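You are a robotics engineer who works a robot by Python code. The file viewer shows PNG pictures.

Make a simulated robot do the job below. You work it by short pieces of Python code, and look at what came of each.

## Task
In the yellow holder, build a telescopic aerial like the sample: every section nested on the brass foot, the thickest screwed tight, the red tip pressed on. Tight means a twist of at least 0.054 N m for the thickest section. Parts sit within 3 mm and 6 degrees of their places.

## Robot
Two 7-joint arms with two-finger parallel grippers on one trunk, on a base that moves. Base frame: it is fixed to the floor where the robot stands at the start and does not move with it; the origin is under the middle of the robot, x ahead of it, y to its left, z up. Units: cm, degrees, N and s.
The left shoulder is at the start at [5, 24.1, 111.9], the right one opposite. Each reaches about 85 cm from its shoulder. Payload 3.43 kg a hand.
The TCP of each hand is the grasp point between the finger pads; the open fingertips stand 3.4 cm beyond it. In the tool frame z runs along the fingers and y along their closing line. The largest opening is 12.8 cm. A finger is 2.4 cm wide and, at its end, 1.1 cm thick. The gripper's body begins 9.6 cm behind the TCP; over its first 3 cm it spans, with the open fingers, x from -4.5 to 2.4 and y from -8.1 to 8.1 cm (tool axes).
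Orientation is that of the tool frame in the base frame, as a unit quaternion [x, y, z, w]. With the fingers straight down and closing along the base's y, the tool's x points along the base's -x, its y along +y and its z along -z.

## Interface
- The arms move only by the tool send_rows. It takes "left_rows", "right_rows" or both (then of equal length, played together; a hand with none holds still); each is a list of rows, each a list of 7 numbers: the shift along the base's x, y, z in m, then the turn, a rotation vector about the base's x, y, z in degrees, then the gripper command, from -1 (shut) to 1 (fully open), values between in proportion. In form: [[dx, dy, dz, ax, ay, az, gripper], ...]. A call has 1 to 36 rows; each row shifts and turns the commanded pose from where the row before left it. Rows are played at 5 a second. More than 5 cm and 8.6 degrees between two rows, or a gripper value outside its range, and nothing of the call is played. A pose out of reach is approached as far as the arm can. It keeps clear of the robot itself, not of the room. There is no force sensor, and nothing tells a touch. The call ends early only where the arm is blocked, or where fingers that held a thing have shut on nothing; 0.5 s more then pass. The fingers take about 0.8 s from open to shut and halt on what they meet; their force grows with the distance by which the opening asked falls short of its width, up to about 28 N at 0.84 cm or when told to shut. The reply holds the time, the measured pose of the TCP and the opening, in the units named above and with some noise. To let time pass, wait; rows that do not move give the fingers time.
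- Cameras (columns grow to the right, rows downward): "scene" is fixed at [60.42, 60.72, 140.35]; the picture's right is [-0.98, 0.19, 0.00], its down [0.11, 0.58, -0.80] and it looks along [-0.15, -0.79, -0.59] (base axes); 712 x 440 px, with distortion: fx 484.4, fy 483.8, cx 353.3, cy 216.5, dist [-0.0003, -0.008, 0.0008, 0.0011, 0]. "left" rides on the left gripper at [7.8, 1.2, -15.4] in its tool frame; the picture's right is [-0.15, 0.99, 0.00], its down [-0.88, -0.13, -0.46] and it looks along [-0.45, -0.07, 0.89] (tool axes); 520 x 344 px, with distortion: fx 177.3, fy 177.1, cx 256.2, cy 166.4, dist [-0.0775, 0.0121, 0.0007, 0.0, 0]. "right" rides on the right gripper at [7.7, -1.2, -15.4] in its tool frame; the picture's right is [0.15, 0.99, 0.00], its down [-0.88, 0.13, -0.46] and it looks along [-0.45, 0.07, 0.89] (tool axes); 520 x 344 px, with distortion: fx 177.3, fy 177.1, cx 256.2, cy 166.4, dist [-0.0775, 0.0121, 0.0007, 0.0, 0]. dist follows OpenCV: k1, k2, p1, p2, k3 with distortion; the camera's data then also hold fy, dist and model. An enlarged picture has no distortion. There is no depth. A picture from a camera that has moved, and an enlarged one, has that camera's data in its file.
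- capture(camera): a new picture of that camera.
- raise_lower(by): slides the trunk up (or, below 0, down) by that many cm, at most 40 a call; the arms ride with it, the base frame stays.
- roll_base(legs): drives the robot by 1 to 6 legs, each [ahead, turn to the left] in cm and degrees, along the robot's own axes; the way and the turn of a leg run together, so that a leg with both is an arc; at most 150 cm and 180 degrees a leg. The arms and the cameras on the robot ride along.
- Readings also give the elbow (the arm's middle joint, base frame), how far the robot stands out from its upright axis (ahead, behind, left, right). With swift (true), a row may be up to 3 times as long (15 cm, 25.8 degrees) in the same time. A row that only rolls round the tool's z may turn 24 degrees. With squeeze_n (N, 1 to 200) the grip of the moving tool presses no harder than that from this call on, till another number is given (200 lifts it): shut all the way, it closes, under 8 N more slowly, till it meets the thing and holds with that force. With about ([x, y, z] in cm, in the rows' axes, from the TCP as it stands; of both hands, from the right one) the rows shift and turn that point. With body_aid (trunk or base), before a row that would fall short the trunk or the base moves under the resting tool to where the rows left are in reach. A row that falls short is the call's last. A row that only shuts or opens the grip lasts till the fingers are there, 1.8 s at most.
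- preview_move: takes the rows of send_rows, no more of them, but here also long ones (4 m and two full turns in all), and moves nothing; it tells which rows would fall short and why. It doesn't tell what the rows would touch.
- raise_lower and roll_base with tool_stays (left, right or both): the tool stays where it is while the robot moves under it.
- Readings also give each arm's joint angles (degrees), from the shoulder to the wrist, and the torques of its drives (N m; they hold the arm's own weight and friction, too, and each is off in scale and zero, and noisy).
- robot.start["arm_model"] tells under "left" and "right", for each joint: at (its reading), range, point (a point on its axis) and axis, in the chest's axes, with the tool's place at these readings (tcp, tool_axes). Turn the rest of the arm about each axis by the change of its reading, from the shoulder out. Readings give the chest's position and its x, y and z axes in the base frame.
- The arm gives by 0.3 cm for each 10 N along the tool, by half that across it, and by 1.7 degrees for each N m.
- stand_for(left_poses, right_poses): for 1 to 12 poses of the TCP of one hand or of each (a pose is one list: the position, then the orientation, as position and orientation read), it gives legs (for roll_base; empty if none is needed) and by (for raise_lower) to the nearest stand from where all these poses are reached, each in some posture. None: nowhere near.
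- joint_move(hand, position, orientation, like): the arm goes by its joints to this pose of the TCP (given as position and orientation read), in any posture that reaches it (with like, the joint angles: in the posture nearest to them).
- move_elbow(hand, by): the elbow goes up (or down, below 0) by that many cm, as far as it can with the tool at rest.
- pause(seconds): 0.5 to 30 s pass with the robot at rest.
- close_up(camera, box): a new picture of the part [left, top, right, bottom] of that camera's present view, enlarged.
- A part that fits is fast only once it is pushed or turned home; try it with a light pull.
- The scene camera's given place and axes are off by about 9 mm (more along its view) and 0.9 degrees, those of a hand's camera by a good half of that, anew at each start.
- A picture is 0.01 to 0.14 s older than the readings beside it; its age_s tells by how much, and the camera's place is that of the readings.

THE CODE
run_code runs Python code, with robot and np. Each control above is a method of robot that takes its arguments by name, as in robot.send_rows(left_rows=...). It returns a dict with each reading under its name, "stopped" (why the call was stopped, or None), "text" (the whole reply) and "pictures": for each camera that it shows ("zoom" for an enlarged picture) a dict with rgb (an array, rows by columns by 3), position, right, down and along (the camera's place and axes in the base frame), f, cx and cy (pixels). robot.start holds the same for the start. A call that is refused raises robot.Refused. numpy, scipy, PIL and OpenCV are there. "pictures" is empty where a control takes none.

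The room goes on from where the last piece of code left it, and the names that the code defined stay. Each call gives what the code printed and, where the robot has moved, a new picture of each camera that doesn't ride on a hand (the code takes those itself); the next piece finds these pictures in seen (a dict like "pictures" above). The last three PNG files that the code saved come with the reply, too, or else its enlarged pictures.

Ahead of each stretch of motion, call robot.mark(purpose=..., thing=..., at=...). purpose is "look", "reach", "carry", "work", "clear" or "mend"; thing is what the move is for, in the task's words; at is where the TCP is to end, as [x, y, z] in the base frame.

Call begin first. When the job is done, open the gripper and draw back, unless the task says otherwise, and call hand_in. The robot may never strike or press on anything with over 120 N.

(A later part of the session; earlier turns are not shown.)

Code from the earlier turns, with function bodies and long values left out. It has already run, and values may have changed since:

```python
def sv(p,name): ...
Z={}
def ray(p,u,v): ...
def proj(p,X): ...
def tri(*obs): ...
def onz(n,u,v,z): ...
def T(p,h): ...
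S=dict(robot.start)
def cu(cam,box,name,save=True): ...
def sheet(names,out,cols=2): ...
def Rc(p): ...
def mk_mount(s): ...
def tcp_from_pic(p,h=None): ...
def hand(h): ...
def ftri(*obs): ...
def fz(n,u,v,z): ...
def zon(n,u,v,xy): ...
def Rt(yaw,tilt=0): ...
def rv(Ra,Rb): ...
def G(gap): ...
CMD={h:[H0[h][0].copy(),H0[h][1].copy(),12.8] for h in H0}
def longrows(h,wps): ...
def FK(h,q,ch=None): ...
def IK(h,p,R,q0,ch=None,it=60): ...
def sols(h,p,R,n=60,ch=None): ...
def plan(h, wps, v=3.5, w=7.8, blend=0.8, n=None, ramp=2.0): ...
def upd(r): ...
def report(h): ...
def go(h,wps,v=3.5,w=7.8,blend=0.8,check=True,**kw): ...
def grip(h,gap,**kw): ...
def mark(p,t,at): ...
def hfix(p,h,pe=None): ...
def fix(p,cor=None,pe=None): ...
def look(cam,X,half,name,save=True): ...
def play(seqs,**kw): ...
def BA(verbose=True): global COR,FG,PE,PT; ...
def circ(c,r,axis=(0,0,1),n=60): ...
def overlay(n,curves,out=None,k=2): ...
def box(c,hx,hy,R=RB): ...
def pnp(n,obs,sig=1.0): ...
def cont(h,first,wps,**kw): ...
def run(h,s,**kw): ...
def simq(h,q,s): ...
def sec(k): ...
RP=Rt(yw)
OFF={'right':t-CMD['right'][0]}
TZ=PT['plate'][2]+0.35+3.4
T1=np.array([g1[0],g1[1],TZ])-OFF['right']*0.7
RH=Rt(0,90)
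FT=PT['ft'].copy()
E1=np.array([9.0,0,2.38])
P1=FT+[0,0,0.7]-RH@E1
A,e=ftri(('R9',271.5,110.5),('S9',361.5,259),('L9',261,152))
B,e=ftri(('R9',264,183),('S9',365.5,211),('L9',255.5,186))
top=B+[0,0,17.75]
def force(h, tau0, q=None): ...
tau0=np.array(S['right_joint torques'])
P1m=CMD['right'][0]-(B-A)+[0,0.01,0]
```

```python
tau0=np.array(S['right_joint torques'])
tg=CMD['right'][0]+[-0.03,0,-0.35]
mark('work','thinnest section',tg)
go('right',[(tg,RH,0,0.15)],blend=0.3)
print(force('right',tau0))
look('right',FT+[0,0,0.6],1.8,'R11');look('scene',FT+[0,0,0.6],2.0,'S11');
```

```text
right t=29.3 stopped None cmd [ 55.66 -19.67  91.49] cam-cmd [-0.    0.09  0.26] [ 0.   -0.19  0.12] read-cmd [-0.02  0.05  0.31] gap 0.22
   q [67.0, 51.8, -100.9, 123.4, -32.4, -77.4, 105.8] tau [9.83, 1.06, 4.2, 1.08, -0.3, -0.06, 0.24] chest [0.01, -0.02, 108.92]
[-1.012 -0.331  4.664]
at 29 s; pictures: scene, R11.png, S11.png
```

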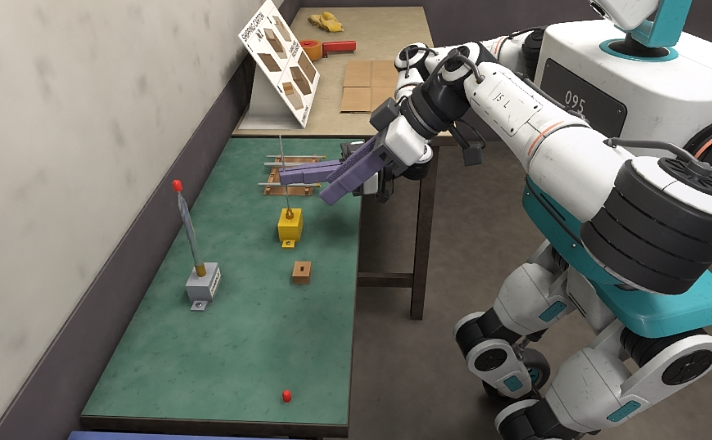

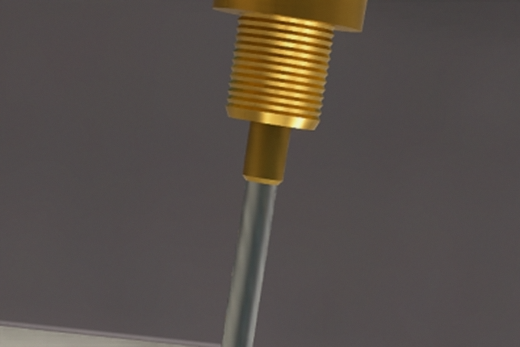

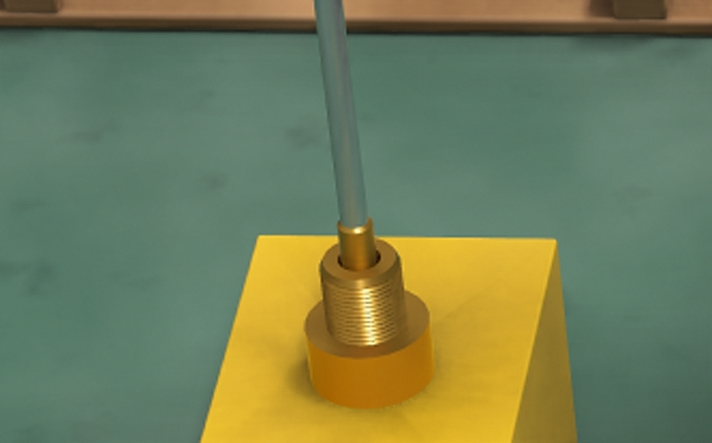

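```python
p0=CMD['right'][0].copy()
back=p0+[-4,0,0.25]
mark('clear','thinnest section',back)
s=cont('right',[(p0+[0,0,0.2],RH,0),(p0+[0,0,0.25],RH,2.5),(p0+[0,0,0.25],RH,2.5),(p0+[0,0,0.25],RH,2.5)],[(back,RH,2.5,2.0)],blend=0.5)
run('right',s)
look('scene',FT+[0,0,16.7],2.0,'S12t');look('left',FT+[0,0,16.7],2.5,'L12t');look('scene',FT+[0,0,0.6],2.0,'S12');
```

```text
right t=31.6 stopped None cmd [ 51.66 -19.67  91.74] cam-cmd [-0.03  0.01  0.13] [ 0.03 -0.16  0.15] read-cmd [-0.02  0.04  0.12] gap 2.52
   q [65.1, 54.0, -103.2, 130.6, -35.8, -83.0, 104.5] tau [11.03, 1.63, 5.38, 1.75, -1.6, -0.36, 0.17] chest [0.04, -0.03, 108.92]
at 32 s; pictures: scene, S12t.png, L12t.png, S12.png
```

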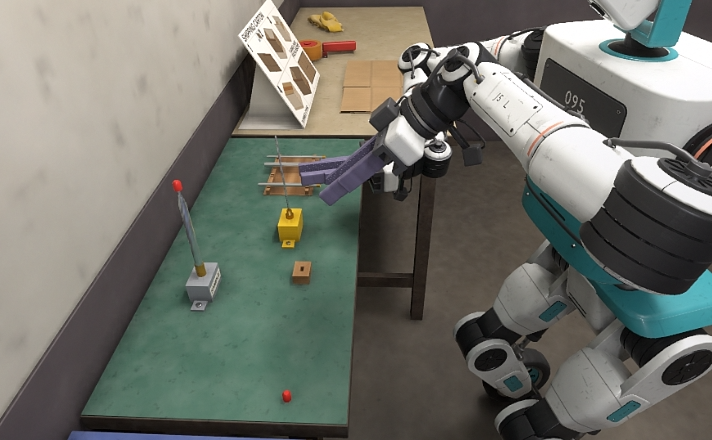

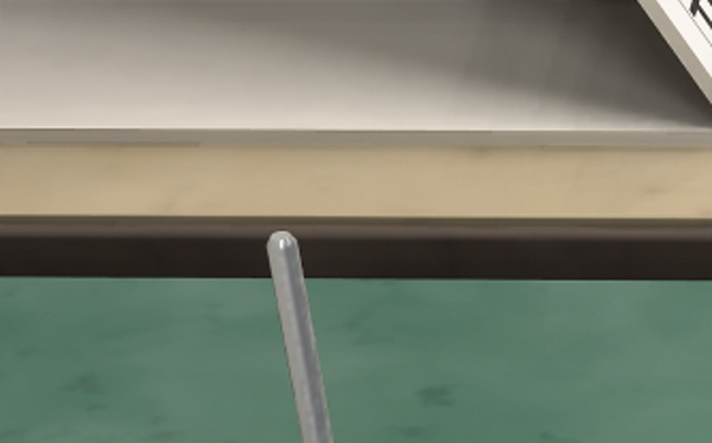

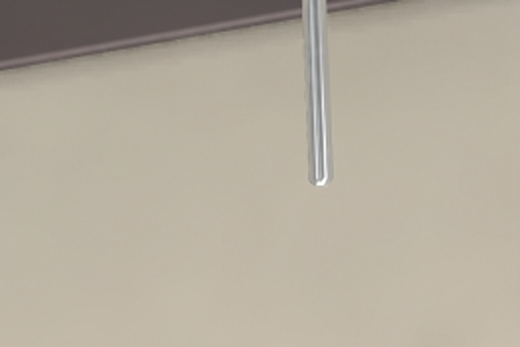

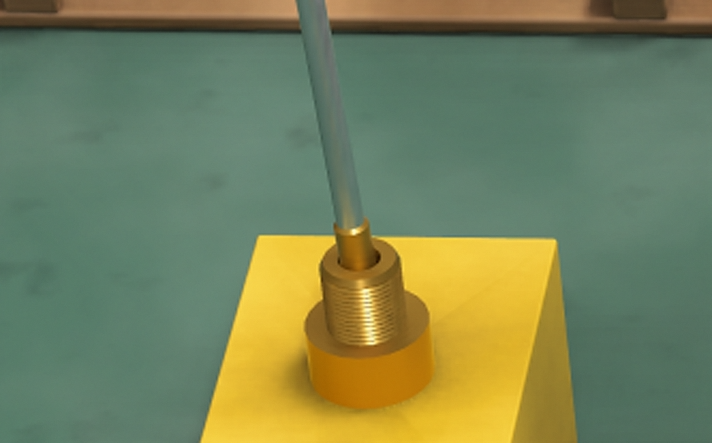

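```python
TOP1,e=ftri(('S12t',282,239),('L12t',320.5,183));print(TOP1,e,TOP1-FT)
def pick(k,dist,gap,name):
    b,a,L,yw=sec(k);g=b+a*dist;Rk=Rt(yw-0.1);Tk=np.array([g[0],g[1],TZ+0.05])-OFF['right']*0.7
    mark('reach',name,Tk)
    p0=CMD['right'][0]
    r=go('right',[(p0+[-0.5,-4,0.3],Rt(-1,83),gap),(Tk+[0,0,6.5],Rk,gap),(Tk+[0,0,3],Rk,gap,2.0),(Tk,Rk,gap,1.4)],blend=0.7)
    return g,Tk,Rk
g2,T2,R2=pick(2,8.5,2.5,'second section')
look('right',g2,3,'R13');look('scene',g2,4,'S13');
```

```text
[ 58.807 -19.266 100.54 ] [0.013 0.013] [ 0.856  0.381 16.777]
right t=35.6 stopped None cmd [ 54.89 -48.36  81.94] cam-cmd [0.07 0.01 0.05] [0.01 0.16 0.25] read-cmd [-0.04 -0.15 -0.03] gap 2.52
   q [87.6, 53.6, -93.2, 56.5, 91.6, -85.1, 16.8] tau [15.96, 0.75, 5.4, 0.02, -0.15, 0.01, 0.24] chest [0.04, -0.03, 108.96]
at 36 s; pictures: scene, R13.png, S13.png
```

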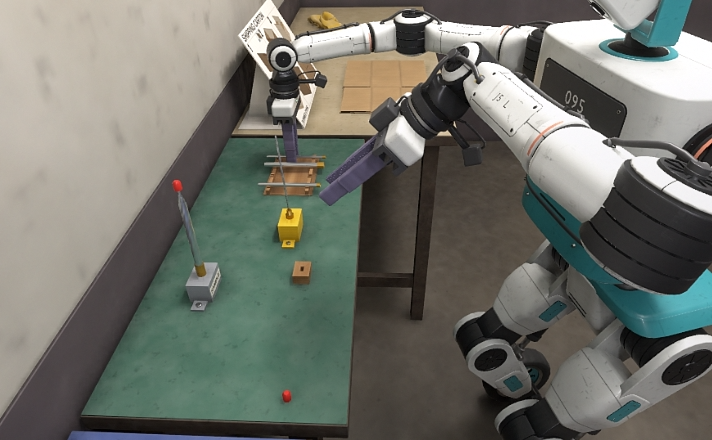

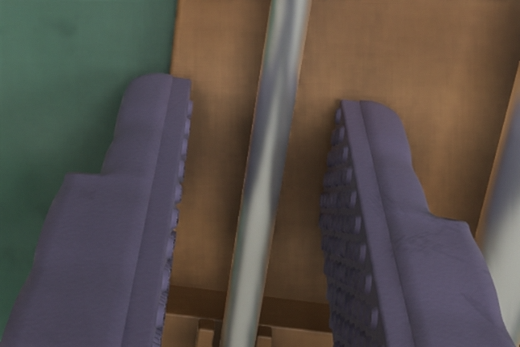

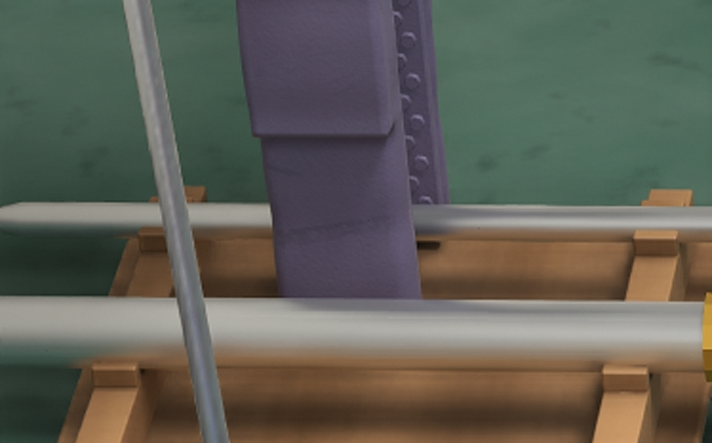

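```python
grip('right',0,squeeze_n=16)
E2=np.array([8.5,0,2.2])
P2=TOP1+[0,-0.05,0.7]-RH@E2
if 0.4<S['right_finger_gap']<0.7:
    mark('carry','second section',FT-RH@E2)
    go('right',[(T2+[0,0,2.5],R2,0,1.5),(T2+[0,1,7],Rt(-13,6),0),(P2+[0,-4,1.6],Rt(0,88),0),(P2,RH,0,2.0)])
    look('right',TOP1+[0,0,0.5],1.8,'R14');look('scene',TOP1+[0,0,0.5],2.0,'S14');look('left',TOP1+[0,0,0.5],2.2,'L14')
```

```text
right t=37.7 stopped None cmd [ 54.89 -48.36  81.94] cam-cmd [ 0.05 -0.02  0.02] [-0.    0.16  0.23] read-cmd [-0.06 -0.17 -0.06] gap 0.58
   q [87.6, 53.6, -93.2, 56.5, 91.6, -85.1, 16.8] tau [16.28, 0.3, 5.34, -0.14, -0.1, -0.09, 0.18] chest [0.04, -0.03, 108.96]
right t=41.8 stopped None cmd [ 56.61 -19.32 109.74] cam-cmd [ 0.07 -0.12 -0.17] [-0.09  0.11  0.01] read-cmd [ 0.01 -0.12 -0.06] gap 0.58
   q [92.1, 54.6, -91.1, 132.1, 1.2, -77.5, 90.3] tau [13.67, 0.25, 6.44, 0.15, -1.49, 0.04, 0.21] chest [0.04, 0.06, 109.11]
at 42 s; pictures: scene, R14.png, S14.png, L14.png
```

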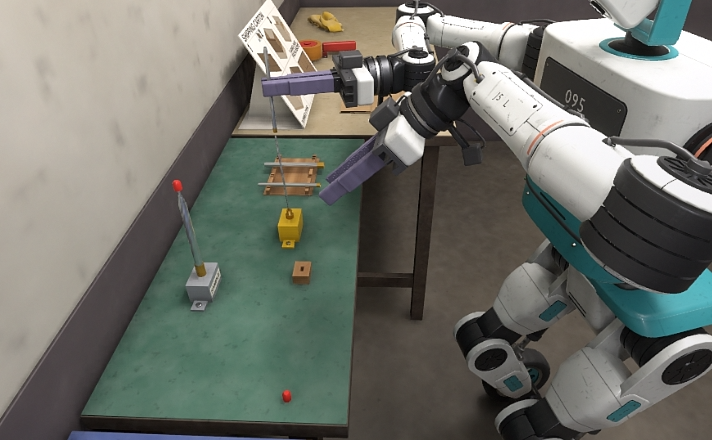

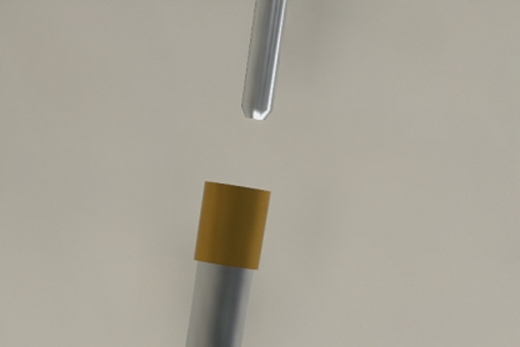

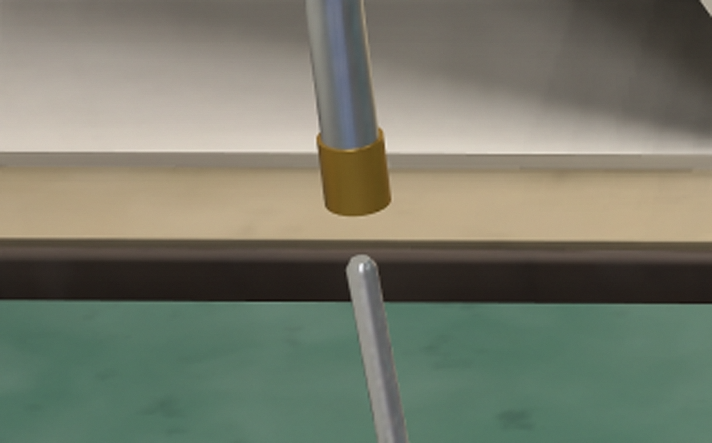

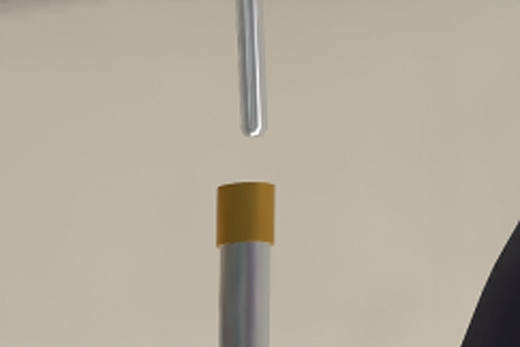

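```python
pnp('R14',[(TOP1,(256.5,119))])
A,e=ftri(('R14',256.5,119),('S14',361,261),('L14',254.5,135));print(A,e)
B,e=ftri(('R14',237.5,186.5),('S14',358.5,201),('L14',245.5,186));print(B,e,B-A)
top=B+[0,0,14.98]
look('scene',top,2.0,'S14t');print(proj(fix('S14t'),top))
look('right',B+[0,0,3.5],5,'R14m',0)
overlay('R14m',[B+np.outer(np.linspace(0,8,40),[0,0,1])+[0,s*0.31,0] for s in(-1,1)])
```

```text
pnp R14 [0.1 0.1] true-cmd [ 0.064 -0.009 -0.107] [-0.07  0.11  0.01]
[ 58.793 -19.283 100.51 ] [0.034 0.032 0.057]
[ 58.737 -19.383 101.203] [0.027 0.036 0.051] [-0.056 -0.099  0.693]
[355.89  221.756]
at 42 s; pictures: S14t.png, R14m_o.png
```

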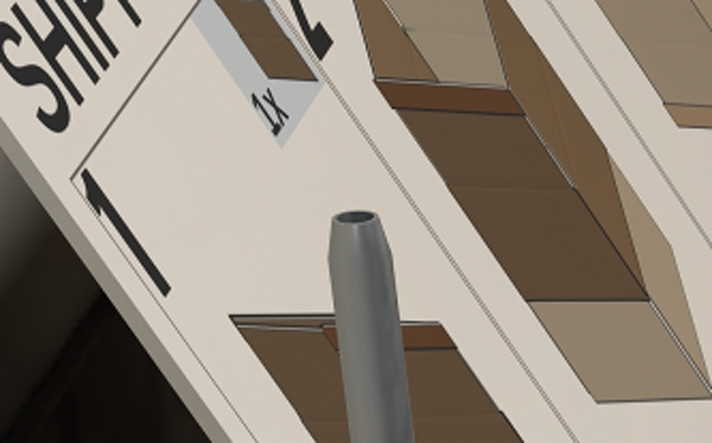

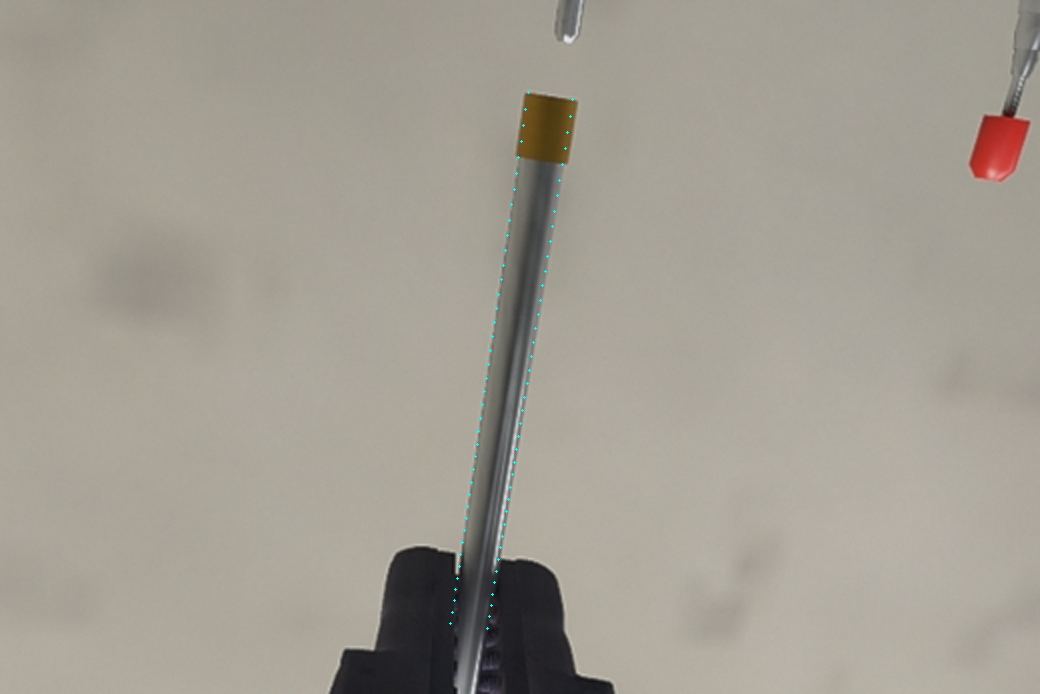

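```python
Pm=CMD['right'][0]-(B-A)      # mouth at the rod's top
Pe=np.array([55.89,-19.66,Pm[2]-(A[2]-83.78)])
mark('carry','second section',Pe)
tau0=np.array(S['right_joint torques'])
go('right',[(Pm+[0,0,0.3],RH,0,0.35),(Pm+[-0.04,-0.02,-1.2],RH,0,0.45)],blend=0.5)
print(force('right',tau0))
look('right',TOP1+[0,0,-1],1.8,'R15');look('scene',TOP1+[0,0,-1],2.0,'S15');
```

```text
right t=43.3 stopped None cmd [ 56.62 -19.24 107.85] cam-cmd [ 0.09  0.03 -0.11] [-0.11  0.12  0.08] read-cmd [ 0.03 -0.01 -0.02] gap 0.58
   q [89.3, 54.5, -92.2, 131.9, -2.4, -77.5, 91.7] tau [12.41, -0.07, 6.39, 0.19, -1.72, -0.01, 0.23] chest [0.06, 0.06, 109.09]
[-0.292 -0.451  1.13 ]
at 43 s; pictures: scene, R15.png, S15.png
```

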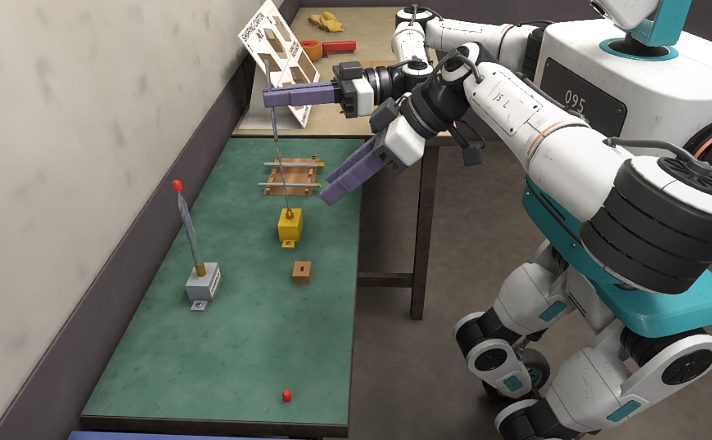

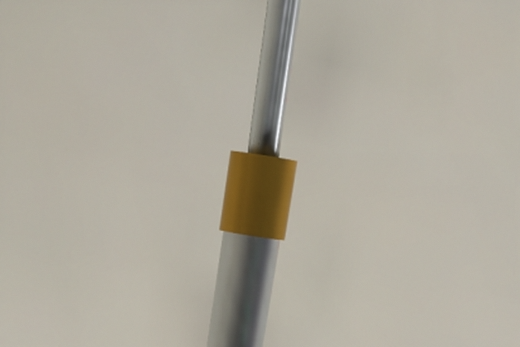

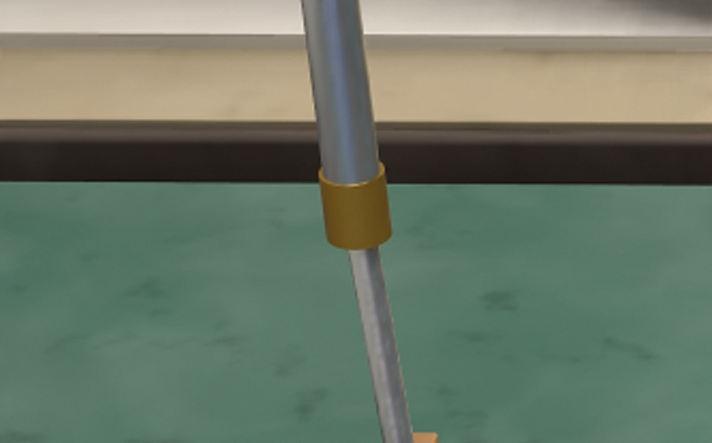

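```python
mark('carry','second section',Pe)
go('right',[([Pe[0],Pe[1]+0.03,Pm[2]-2.6],RH,0,0.7),(Pe+[0,0,2.8],RH,0,1.6),(Pe+[0,0,1.2],RH,0,0.5)],blend=0.5)
print(force('right',np.array([12.4,1.4,6.1,1.7,-1.55,-0.3,0.2])))
look('right',FT+[0,0,0.8],1.8,'R16');look('scene',FT+[0,0,0.6],2.0,'S16');look('scene',FT+[0,0,16.7],2.0,'S16t');
```

```text
right t=46.3 stopped None cmd [ 55.89 -19.66  93.52] cam-cmd [ 0.07 -0.11 -0.05] [-0.21 -0.01 -0.02] read-cmd [ 0.06 -0.05 -0.21] gap 0.58
   q [72.8, 52.0, -104.0, 125.0, -28.7, -78.3, 105.9] tau [12.78, 0.68, 6.01, 1.34, -1.52, -0.36, 0.21] chest [0.05, -0.11, 108.92]
[-2.588 -1.141  0.367]
at 46 s; pictures: scene, R16.png, S16.png, S16t.png
```

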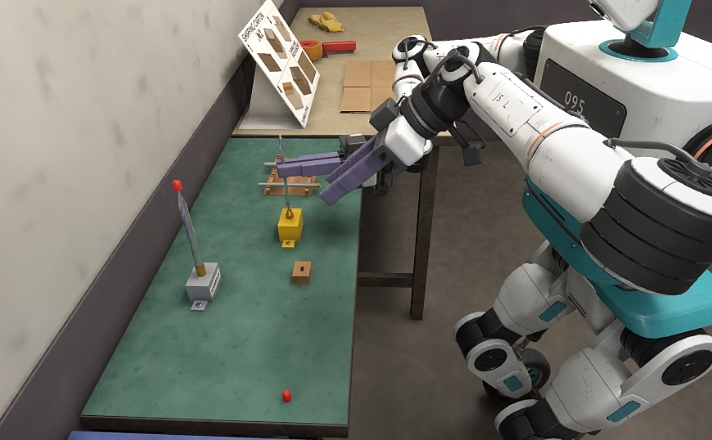

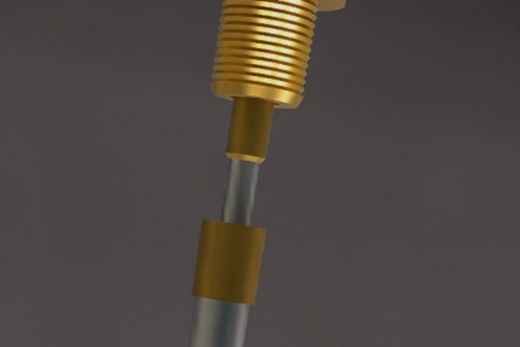

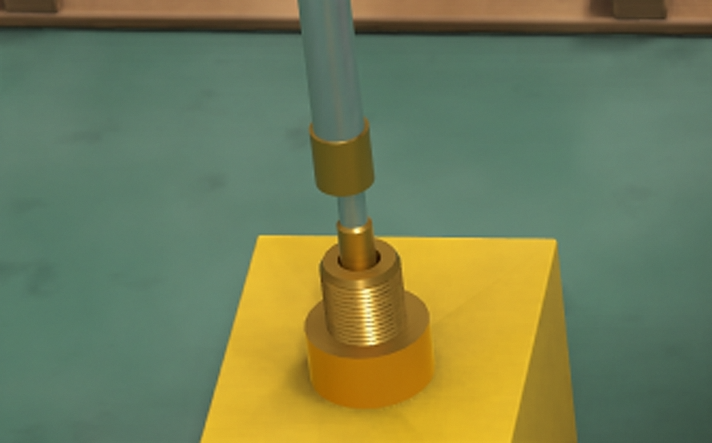

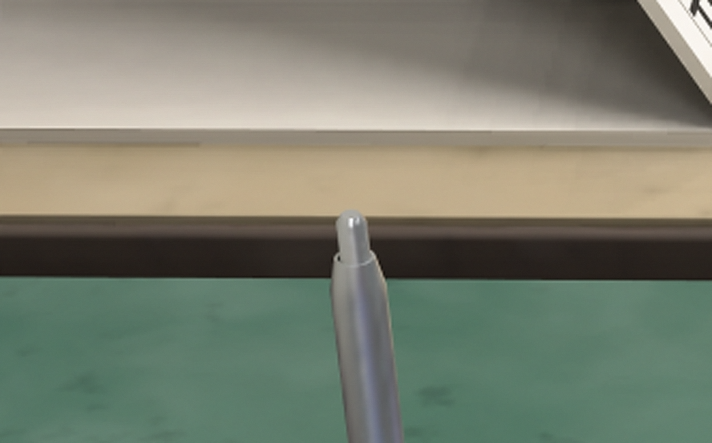

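```python
tau0=np.array(S['right_joint torques'])
tg=CMD['right'][0]+[-0.05,0.03,-1.33]
mark('carry','second section',tg)
go('right',[(tg+[0,0,0.9],RH,0,0.4),(tg,RH,0,0.3)],blend=0.4)
print(force('right',tau0))
look('right',FT+[0,0,0.8],1.8,'R17');look('scene',FT+[0,0,0.6],2.0,'S17');look('scene',FT+[0,0,16],2.0,'S17t');
```

```text
right t=47.8 stopped None cmd [ 55.84 -19.63  92.19] cam-cmd [-0.    0.02  0.02] [-0.12 -0.01  0.08] read-cmd [ 0.02  0.   -0.03] gap 0.58
   q [71.1, 51.4, -104.4, 123.8, -30.6, -78.5, 106.9] tau [11.48, 0.74, 5.45, 1.47, -1.17, -0.28, 0.27] chest [0.04, -0.11, 108.93]
[1.311 0.172 1.535]
at 48 s; pictures: scene, R17.png, S17.png, S17t.png
```

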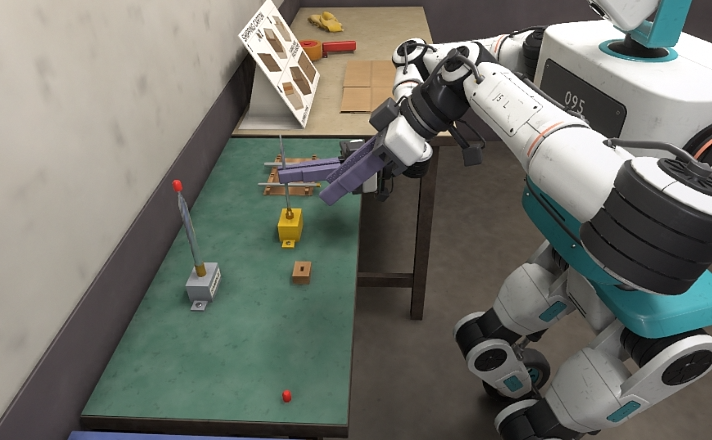

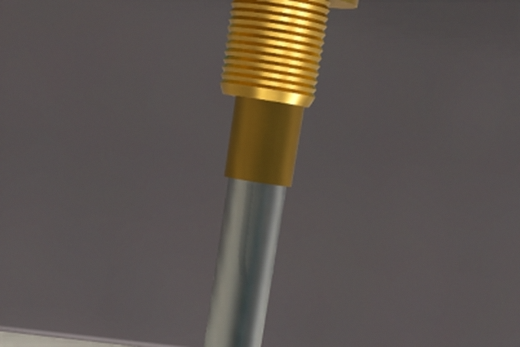

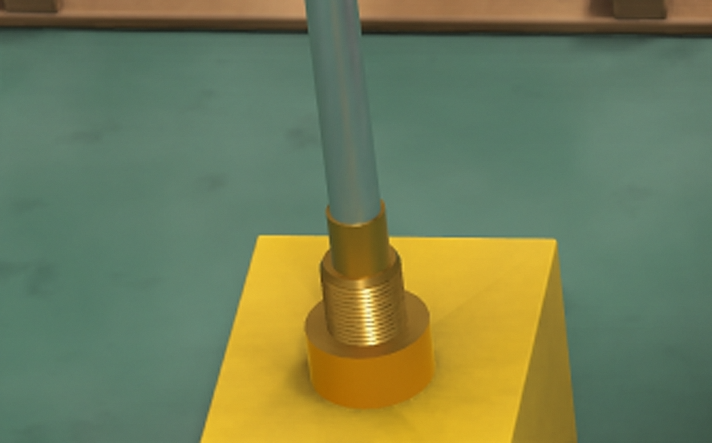

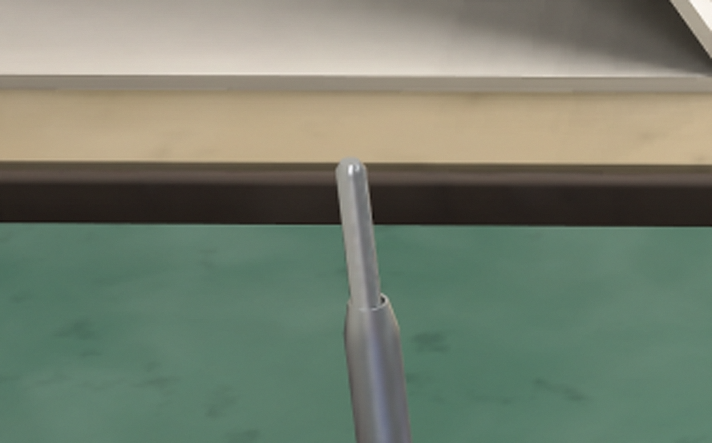

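```python
def release(name,gap,up=0.05):
    p0=CMD['right'][0].copy();back=p0+[-3.8,0,up]
    mark('clear',name,back)
    s=cont('right',[(p0+[0,0,up],RH,gap)]*3,[(back,RH,gap,2.0)],blend=0.5)
    return run('right',s)
release('second section',2.8)
g3,T3,R3=pick(3,8.3,2.8,'third section')
look('right',g3,3,'R18',0);look('scene',g3,4,'S18',0);sheet(['R18','S18'],'a.png')
look('scene',FT+[0,0,16.2],2.0,'S18t');look('left',FT+[0,0,16.2],2.5,'L18t');
```

```text
right t=50.0 stopped None cmd [ 52.04 -19.63  92.24] cam-cmd [ 0.01  0.1  -0.13] [-0.19  0.05  0.07] read-cmd [-0.13  0.12 -0.11] gap 2.75
   q [69.4, 53.4, -106.7, 130.6, -33.8, -83.7, 105.8] tau [11.28, 1.08, 5.43, 1.66, -1.57, -0.41, 0.21] chest [0.05, -0.11, 108.94]
right t=54.0 stopped None cmd [ 57.9  -35.48  81.94] cam-cmd [ 0.06  0.06 -0.22] [-0.14  0.05 -0.02] read-cmd [-0.05  0.03 -0.2 ] gap 2.75
   q [89.8, 42.6, -97.1, 62.6, 93.2, -83.6, 33.9] tau [17.86, 0.42, 5.66, -0.14, -0.08, 0.0, 0.17] chest [0.01, -0.01, 108.97]
at 54 s; pictures: scene, a.png, S18t.png, L18t.png
```

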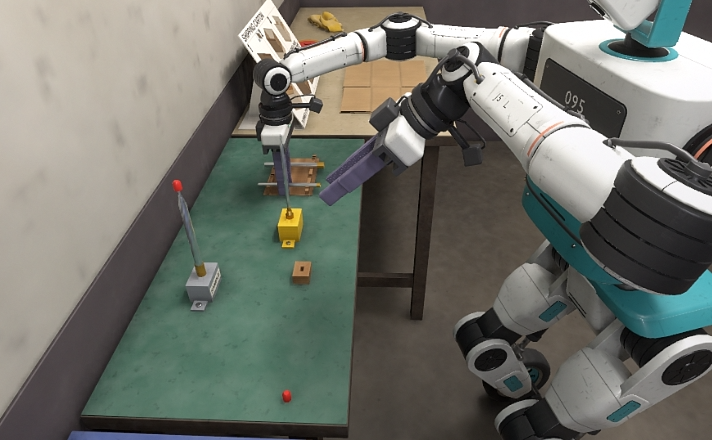

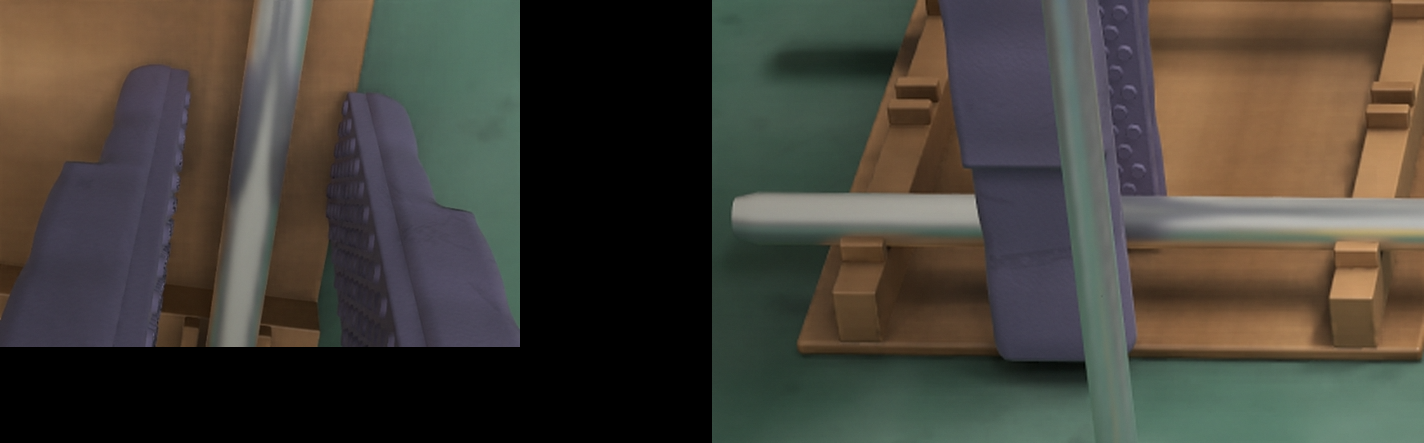

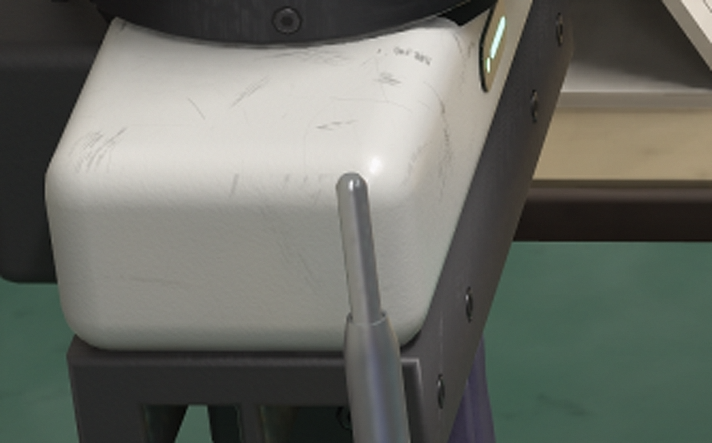

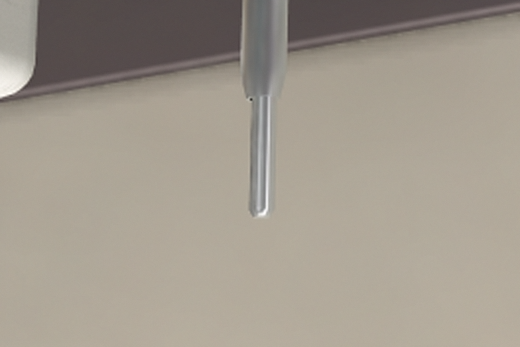

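```python
TOP1,e=ftri(('S18t',351,180),('L18t',261.5,215));print(TOP1,e,TOP1-FT)
grip('right',0,squeeze_n=16)
E3=np.array([8.3,0,2.0])
P3=TOP1+[0,0.04,0.7]-RH@E3
if 0.7<S['right_finger_gap']<1.0:
    mark('carry','third section',FT-RH@E3)
    go('right',[(T3+[0,0,2.5],R3,0,1.5),(T3+[0,0.3,7],Rt(-13,6),0),(P3+[0,-4,1.6],Rt(0,88),0),(P3,RH,0,2.0)])
    look('right',TOP1+[0,0,0.5],1.8,'R19');look('scene',TOP1+[0,0,0.5],2.0,'S19');look('left',TOP1+[0,0,0.5],2.2,'L19')
```

```text
[ 57.96  -19.555 100.557] [0.014 0.014] [ 0.009  0.093 16.794]
right t=55.6 stopped None cmd [ 57.9  -35.48  81.94] cam-cmd [ 0.02  0.03 -0.06] [-0.11  0.11  0.08] read-cmd [-0.01 -0.04 -0.03] gap 0.88
   q [89.9, 42.6, -97.0, 62.6, 93.1, -83.7, 33.9] tau [18.07, 0.12, 5.82, -0.1, -0.07, -0.05, 0.22] chest [0.01, -0.01, 108.97]
right t=59.5 stopped None cmd [ 55.96 -19.51 109.56] cam-cmd [-0.02  0.06  0.02] [-0.22  0.22 -0.05] read-cmd [0.   0.01 0.1 ] gap 0.87
   q [97.0, 55.1, -95.7, 133.5, 2.5, -78.2, 92.7] tau [12.29, -0.34, 6.35, -0.39, -1.7, -0.13, 0.23] chest [-0.03, 0.01, 108.67]
at 60 s; pictures: scene, R19.png, S19.png, L19.png
```

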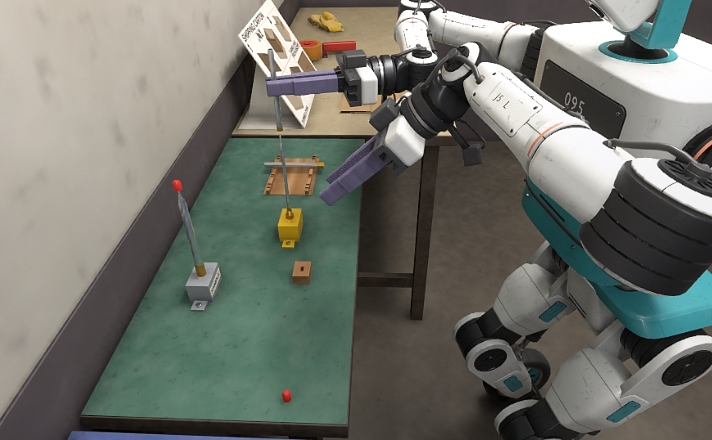

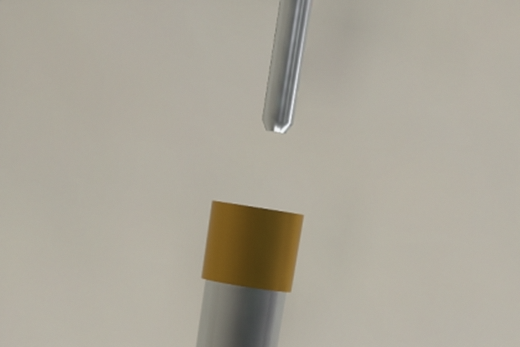

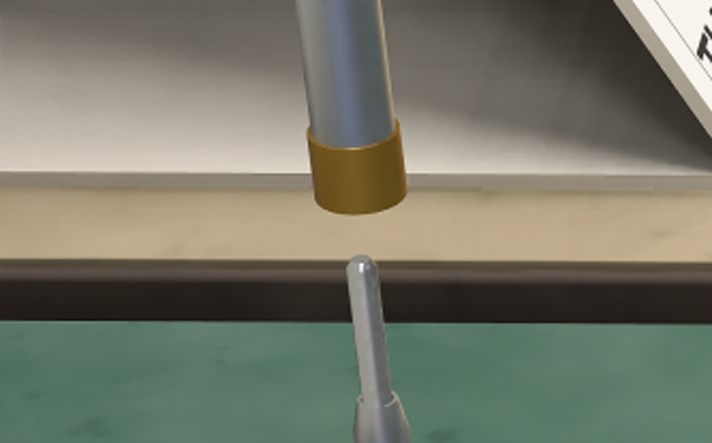

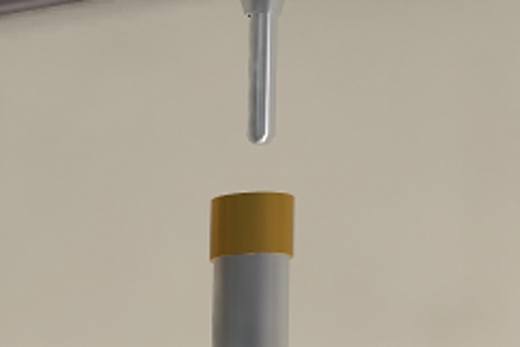

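```python
pnp('R19',[(TOP1,(276.5,132))])
A,e=ftri(('R19',276.5,132),('S19',361,261.5),('L19',260.5,142));print(A,e)
B,e=ftri(('R19',258,208),('S19',361,194),('L19',252.5,198));print(B,e,B-A)
assert np.abs((B-A)[:2]).max()<0.2
Pm=CMD['right'][0]-(B-A)
Pe=np.array([Pm[0]+0.02,Pm[1]-0.07,Pm[2]-(A[2]-83.78)])
mark('carry','third section',Pe)
go('right',[(Pm+[0,0,0.1],RH,0,0.5),(Pm+[0,0,-2.8],RH,0,0.7),(Pe+[0,0,2.6],RH,0,1.6),(Pe+[0,0,1.4],RH,0,0.6)],blend=0.5)
print(force('right',np.array([12.4,0.9,6.1,1.5,-1.55,-0.3,0.2])))
look('right',FT+[0,0,0.8],1.8,'R20');look('scene',FT+[0,0,0.6],2.0,'S20');look('scene',FT+[0,0,16],2.0,'S20t');
```

```text
pnp R19 [-0.1 -0. ] true-cmd [-0.013 -0.056 -0.01 ] [-0.25  0.22 -0.06]
[ 57.985 -19.536 100.568] [0.019 0.021 0.029]
[ 57.907 -19.607 101.346] [0.027 0.037 0.042] [-0.078 -0.071  0.778]
right t=63.0 stopped None cmd [ 56.06 -19.51  93.39] cam-cmd [-0.   -0.1  -0.06] [ 0.07 -0.14 -0.09] read-cmd [-0.02 -0.1  -0.04] gap 0.88
   q [75.8, 51.0, -107.7, 124.6, -28.2, -79.6, 108.2] tau [12.49, 0.48, 6.07, 1.31, -1.6, -0.29, 0.23] chest [-0.02, 0.0, 108.96]
[-1.366 -0.682  0.275]
at 63 s; pictures: scene, R20.png, S20.png, S20t.png
```

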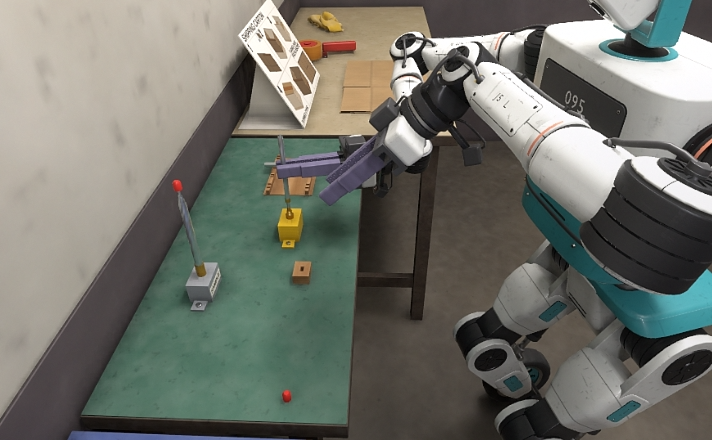

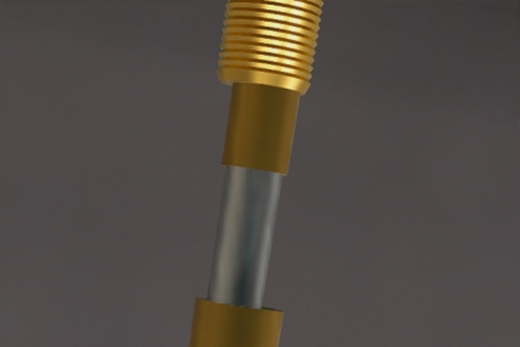

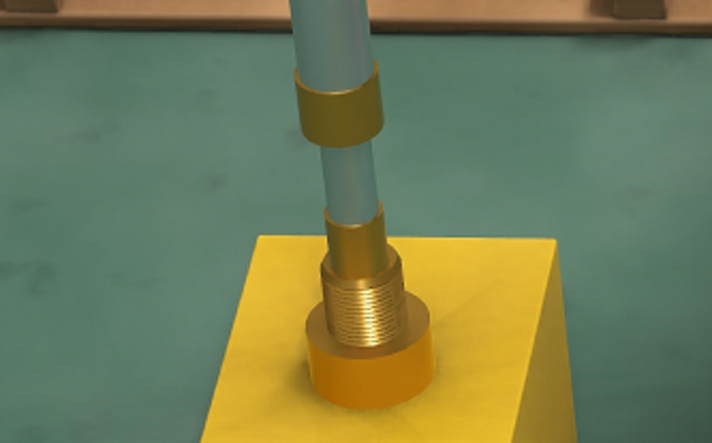

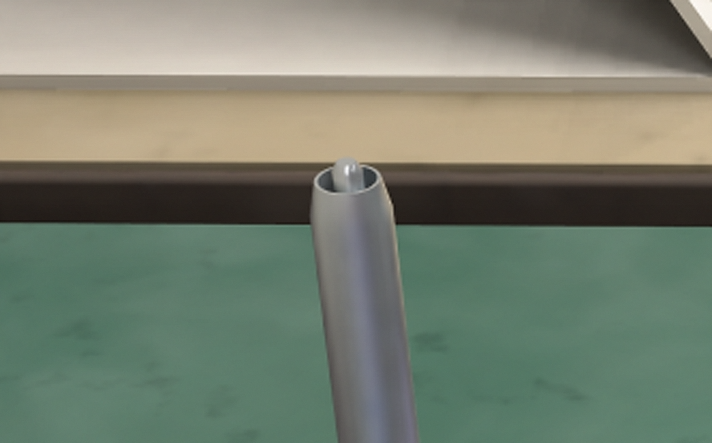

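```python
def in_tool(n,u,v,zt):
    p=Z[n];o,d=ray(fix(n),u,v);t,R=hfix(p,p['cam']);o=R.T@(o-t);d=R.T@d;return o+d*(zt-o[2])/d[2]
print(in_tool('R19',258,208,2.0),in_tool('R20',240,304,2.0))
print('s2',in_tool('R14',237.5,186.5,2.15),in_tool('R16',234,224,2.15))
print('foot',in_tool('R20',265,86,2.0),in_tool('R16',257,100,2.15))
print(zon('S20',342,121,FT),zon('S20t',348,179,FT),zon('S20t',347,165,FT))
look('right',FT+[0,0,5],6,'R20m');look('scene',FT+[0,0,8],10,'S20m');look('left',FT+[0,0,1],2.5,'L20');
```

```text
[ 8.21 -0.02  2.  ] [ 7.457 -0.018  2.   ]
s2 [ 8.407 -0.026  2.15 ] [ 8.412 -0.021  2.15 ]
foot [ 9.664 -0.111  2.   ] [9.663 0.023 2.15 ]
(np.float64(85.92), np.float64(0.04)) (np.float64(100.31), np.float64(0.03)) (np.float64(100.49), np.float64(0.03))
at 63 s; pictures: R20m.png, S20m.png, L20.png
```

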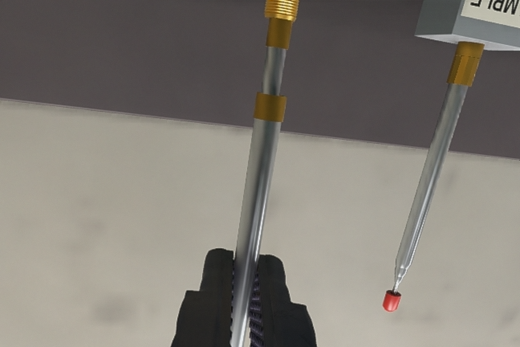

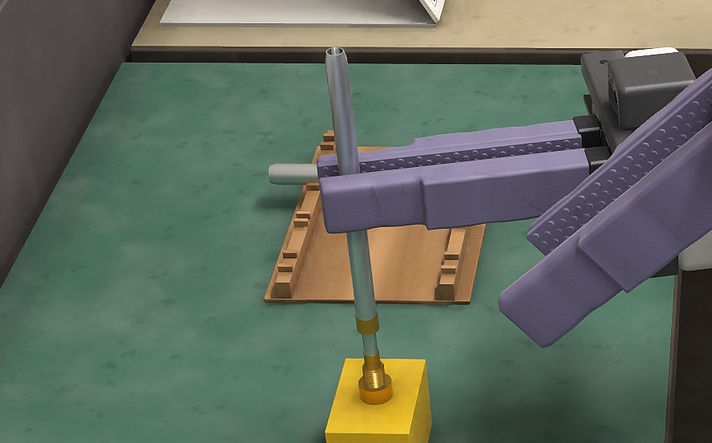

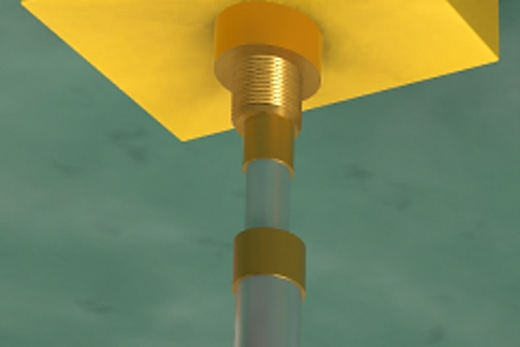

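```python
tau0=np.array(S['right_joint torques'])
tg=CMD['right'][0]+[-0.04,-0.09,-2.26]
mark('carry','third section',tg)
go('right',[(tg+[0,0,2.0],RH,0,0.25),(tg,RH,0,0.3)],blend=0.4)
print(force('right',tau0))
look('right',FT+[0,0,0.8],1.8,'R21');look('scene',FT+[0,0,0.6],2.0,'S21');look('scene',FT+[0,0,15.6],2.0,'S21t');
```

```text
right t=65.0 stopped None cmd [ 56.02 -19.6   91.13] cam-cmd [-0.05  0.19  0.2 ] [-0.07 -0.35 -0.08] read-cmd [-0.17  0.03  0.22] gap 0.88
   q [72.7, 49.8, -108.3, 122.1, -31.6, -79.8, 109.9] tau [11.31, 0.19, 5.03, 1.72, -0.72, 0.02, 0.23] chest [-0.05, 0.0, 108.97]
[ 1.085 -0.501  2.115]
at 65 s; pictures: scene, R21.png, S21.png, S21t.png
```

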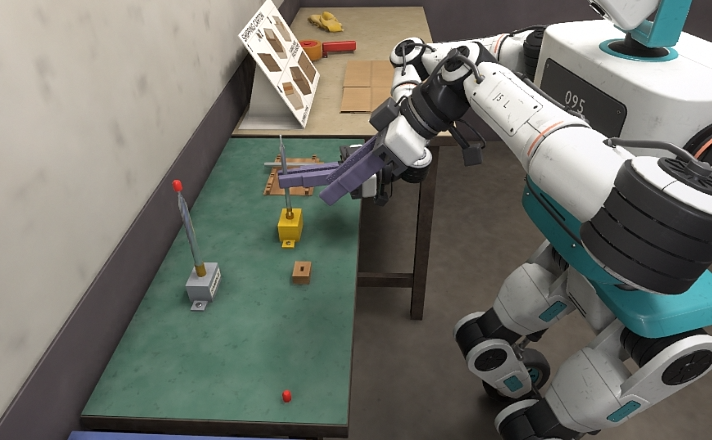

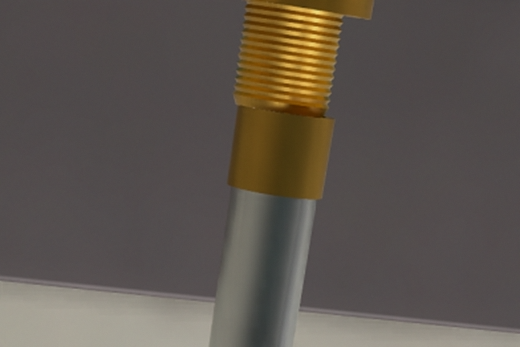

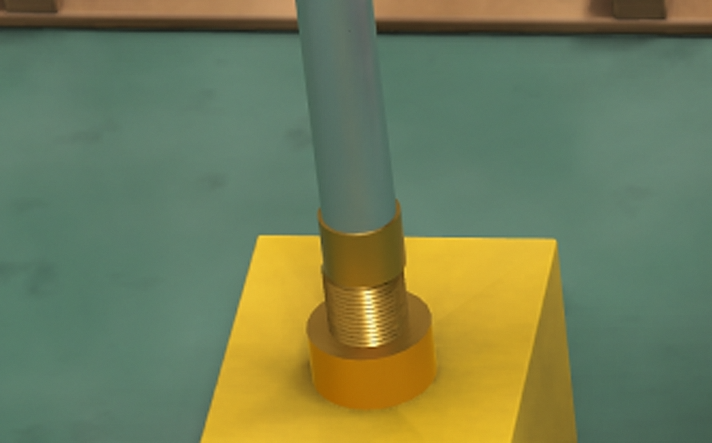

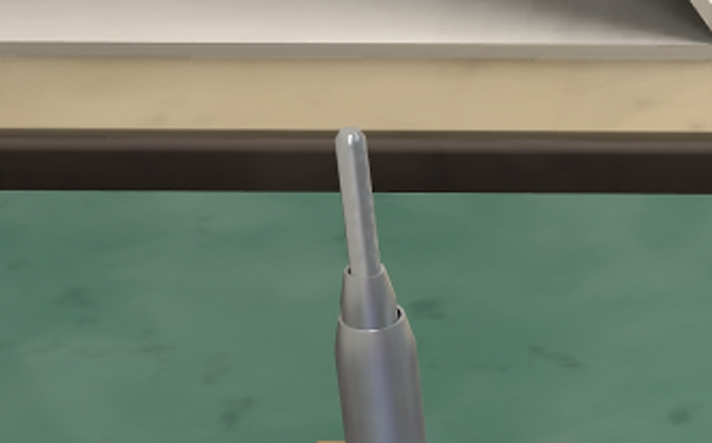

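```python
print(zon('S21t',370,318,FT),zon('S21t',363,270,FT),zon('S21t',350,134,FT))
release('third section',3.1,0.15)
g4,T4,R4=pick(4,8.5,3.1,'thickest section')
look('right',g4,3,'R22',0);look('scene',FT+[0,0,0.6],2,'S22',0);sheet(['R22','S22'],'a.png')
look('scene',FT+[0,0,15.6],2.0,'S22t');look('left',FT+[0,0,15.6],2.5,'L22t');
```

```text
(np.float64(98.09), np.float64(0.03)) (np.float64(98.72), np.float64(0.01)) (np.float64(100.46), np.float64(0.05))
right t=66.9 stopped None cmd [ 52.22 -19.6   91.28] cam-cmd [-0.01  0.27  0.08] [-0.04  0.16 -0.09] read-cmd [-0.11  0.01 -0.  ] gap 3.08
   q [71.3, 52.0, -110.1, 129.3, -33.8, -85.0, 108.2] tau [11.36, 1.61, 5.31, 1.88, -1.58, -0.45, 0.15] chest [0.09, 0.05, 108.88]
right t=70.8 stopped None cmd [ 55.97 -44.    81.94] cam-cmd [ 0.01  0.09 -0.07] [-0.16  0.14  0.14] read-cmd [-0.09  0.04 -0.03] gap 3.08
   q [93.2, 50.3, -103.4, 60.3, 97.1, -81.7, 23.2] tau [17.02, -0.11, 5.59, -0.26, -0.11, 0.03, 0.25] chest [0.09, 0.05, 108.92]
at 71 s; pictures: scene, a.png, S22t.png, L22t.png
```

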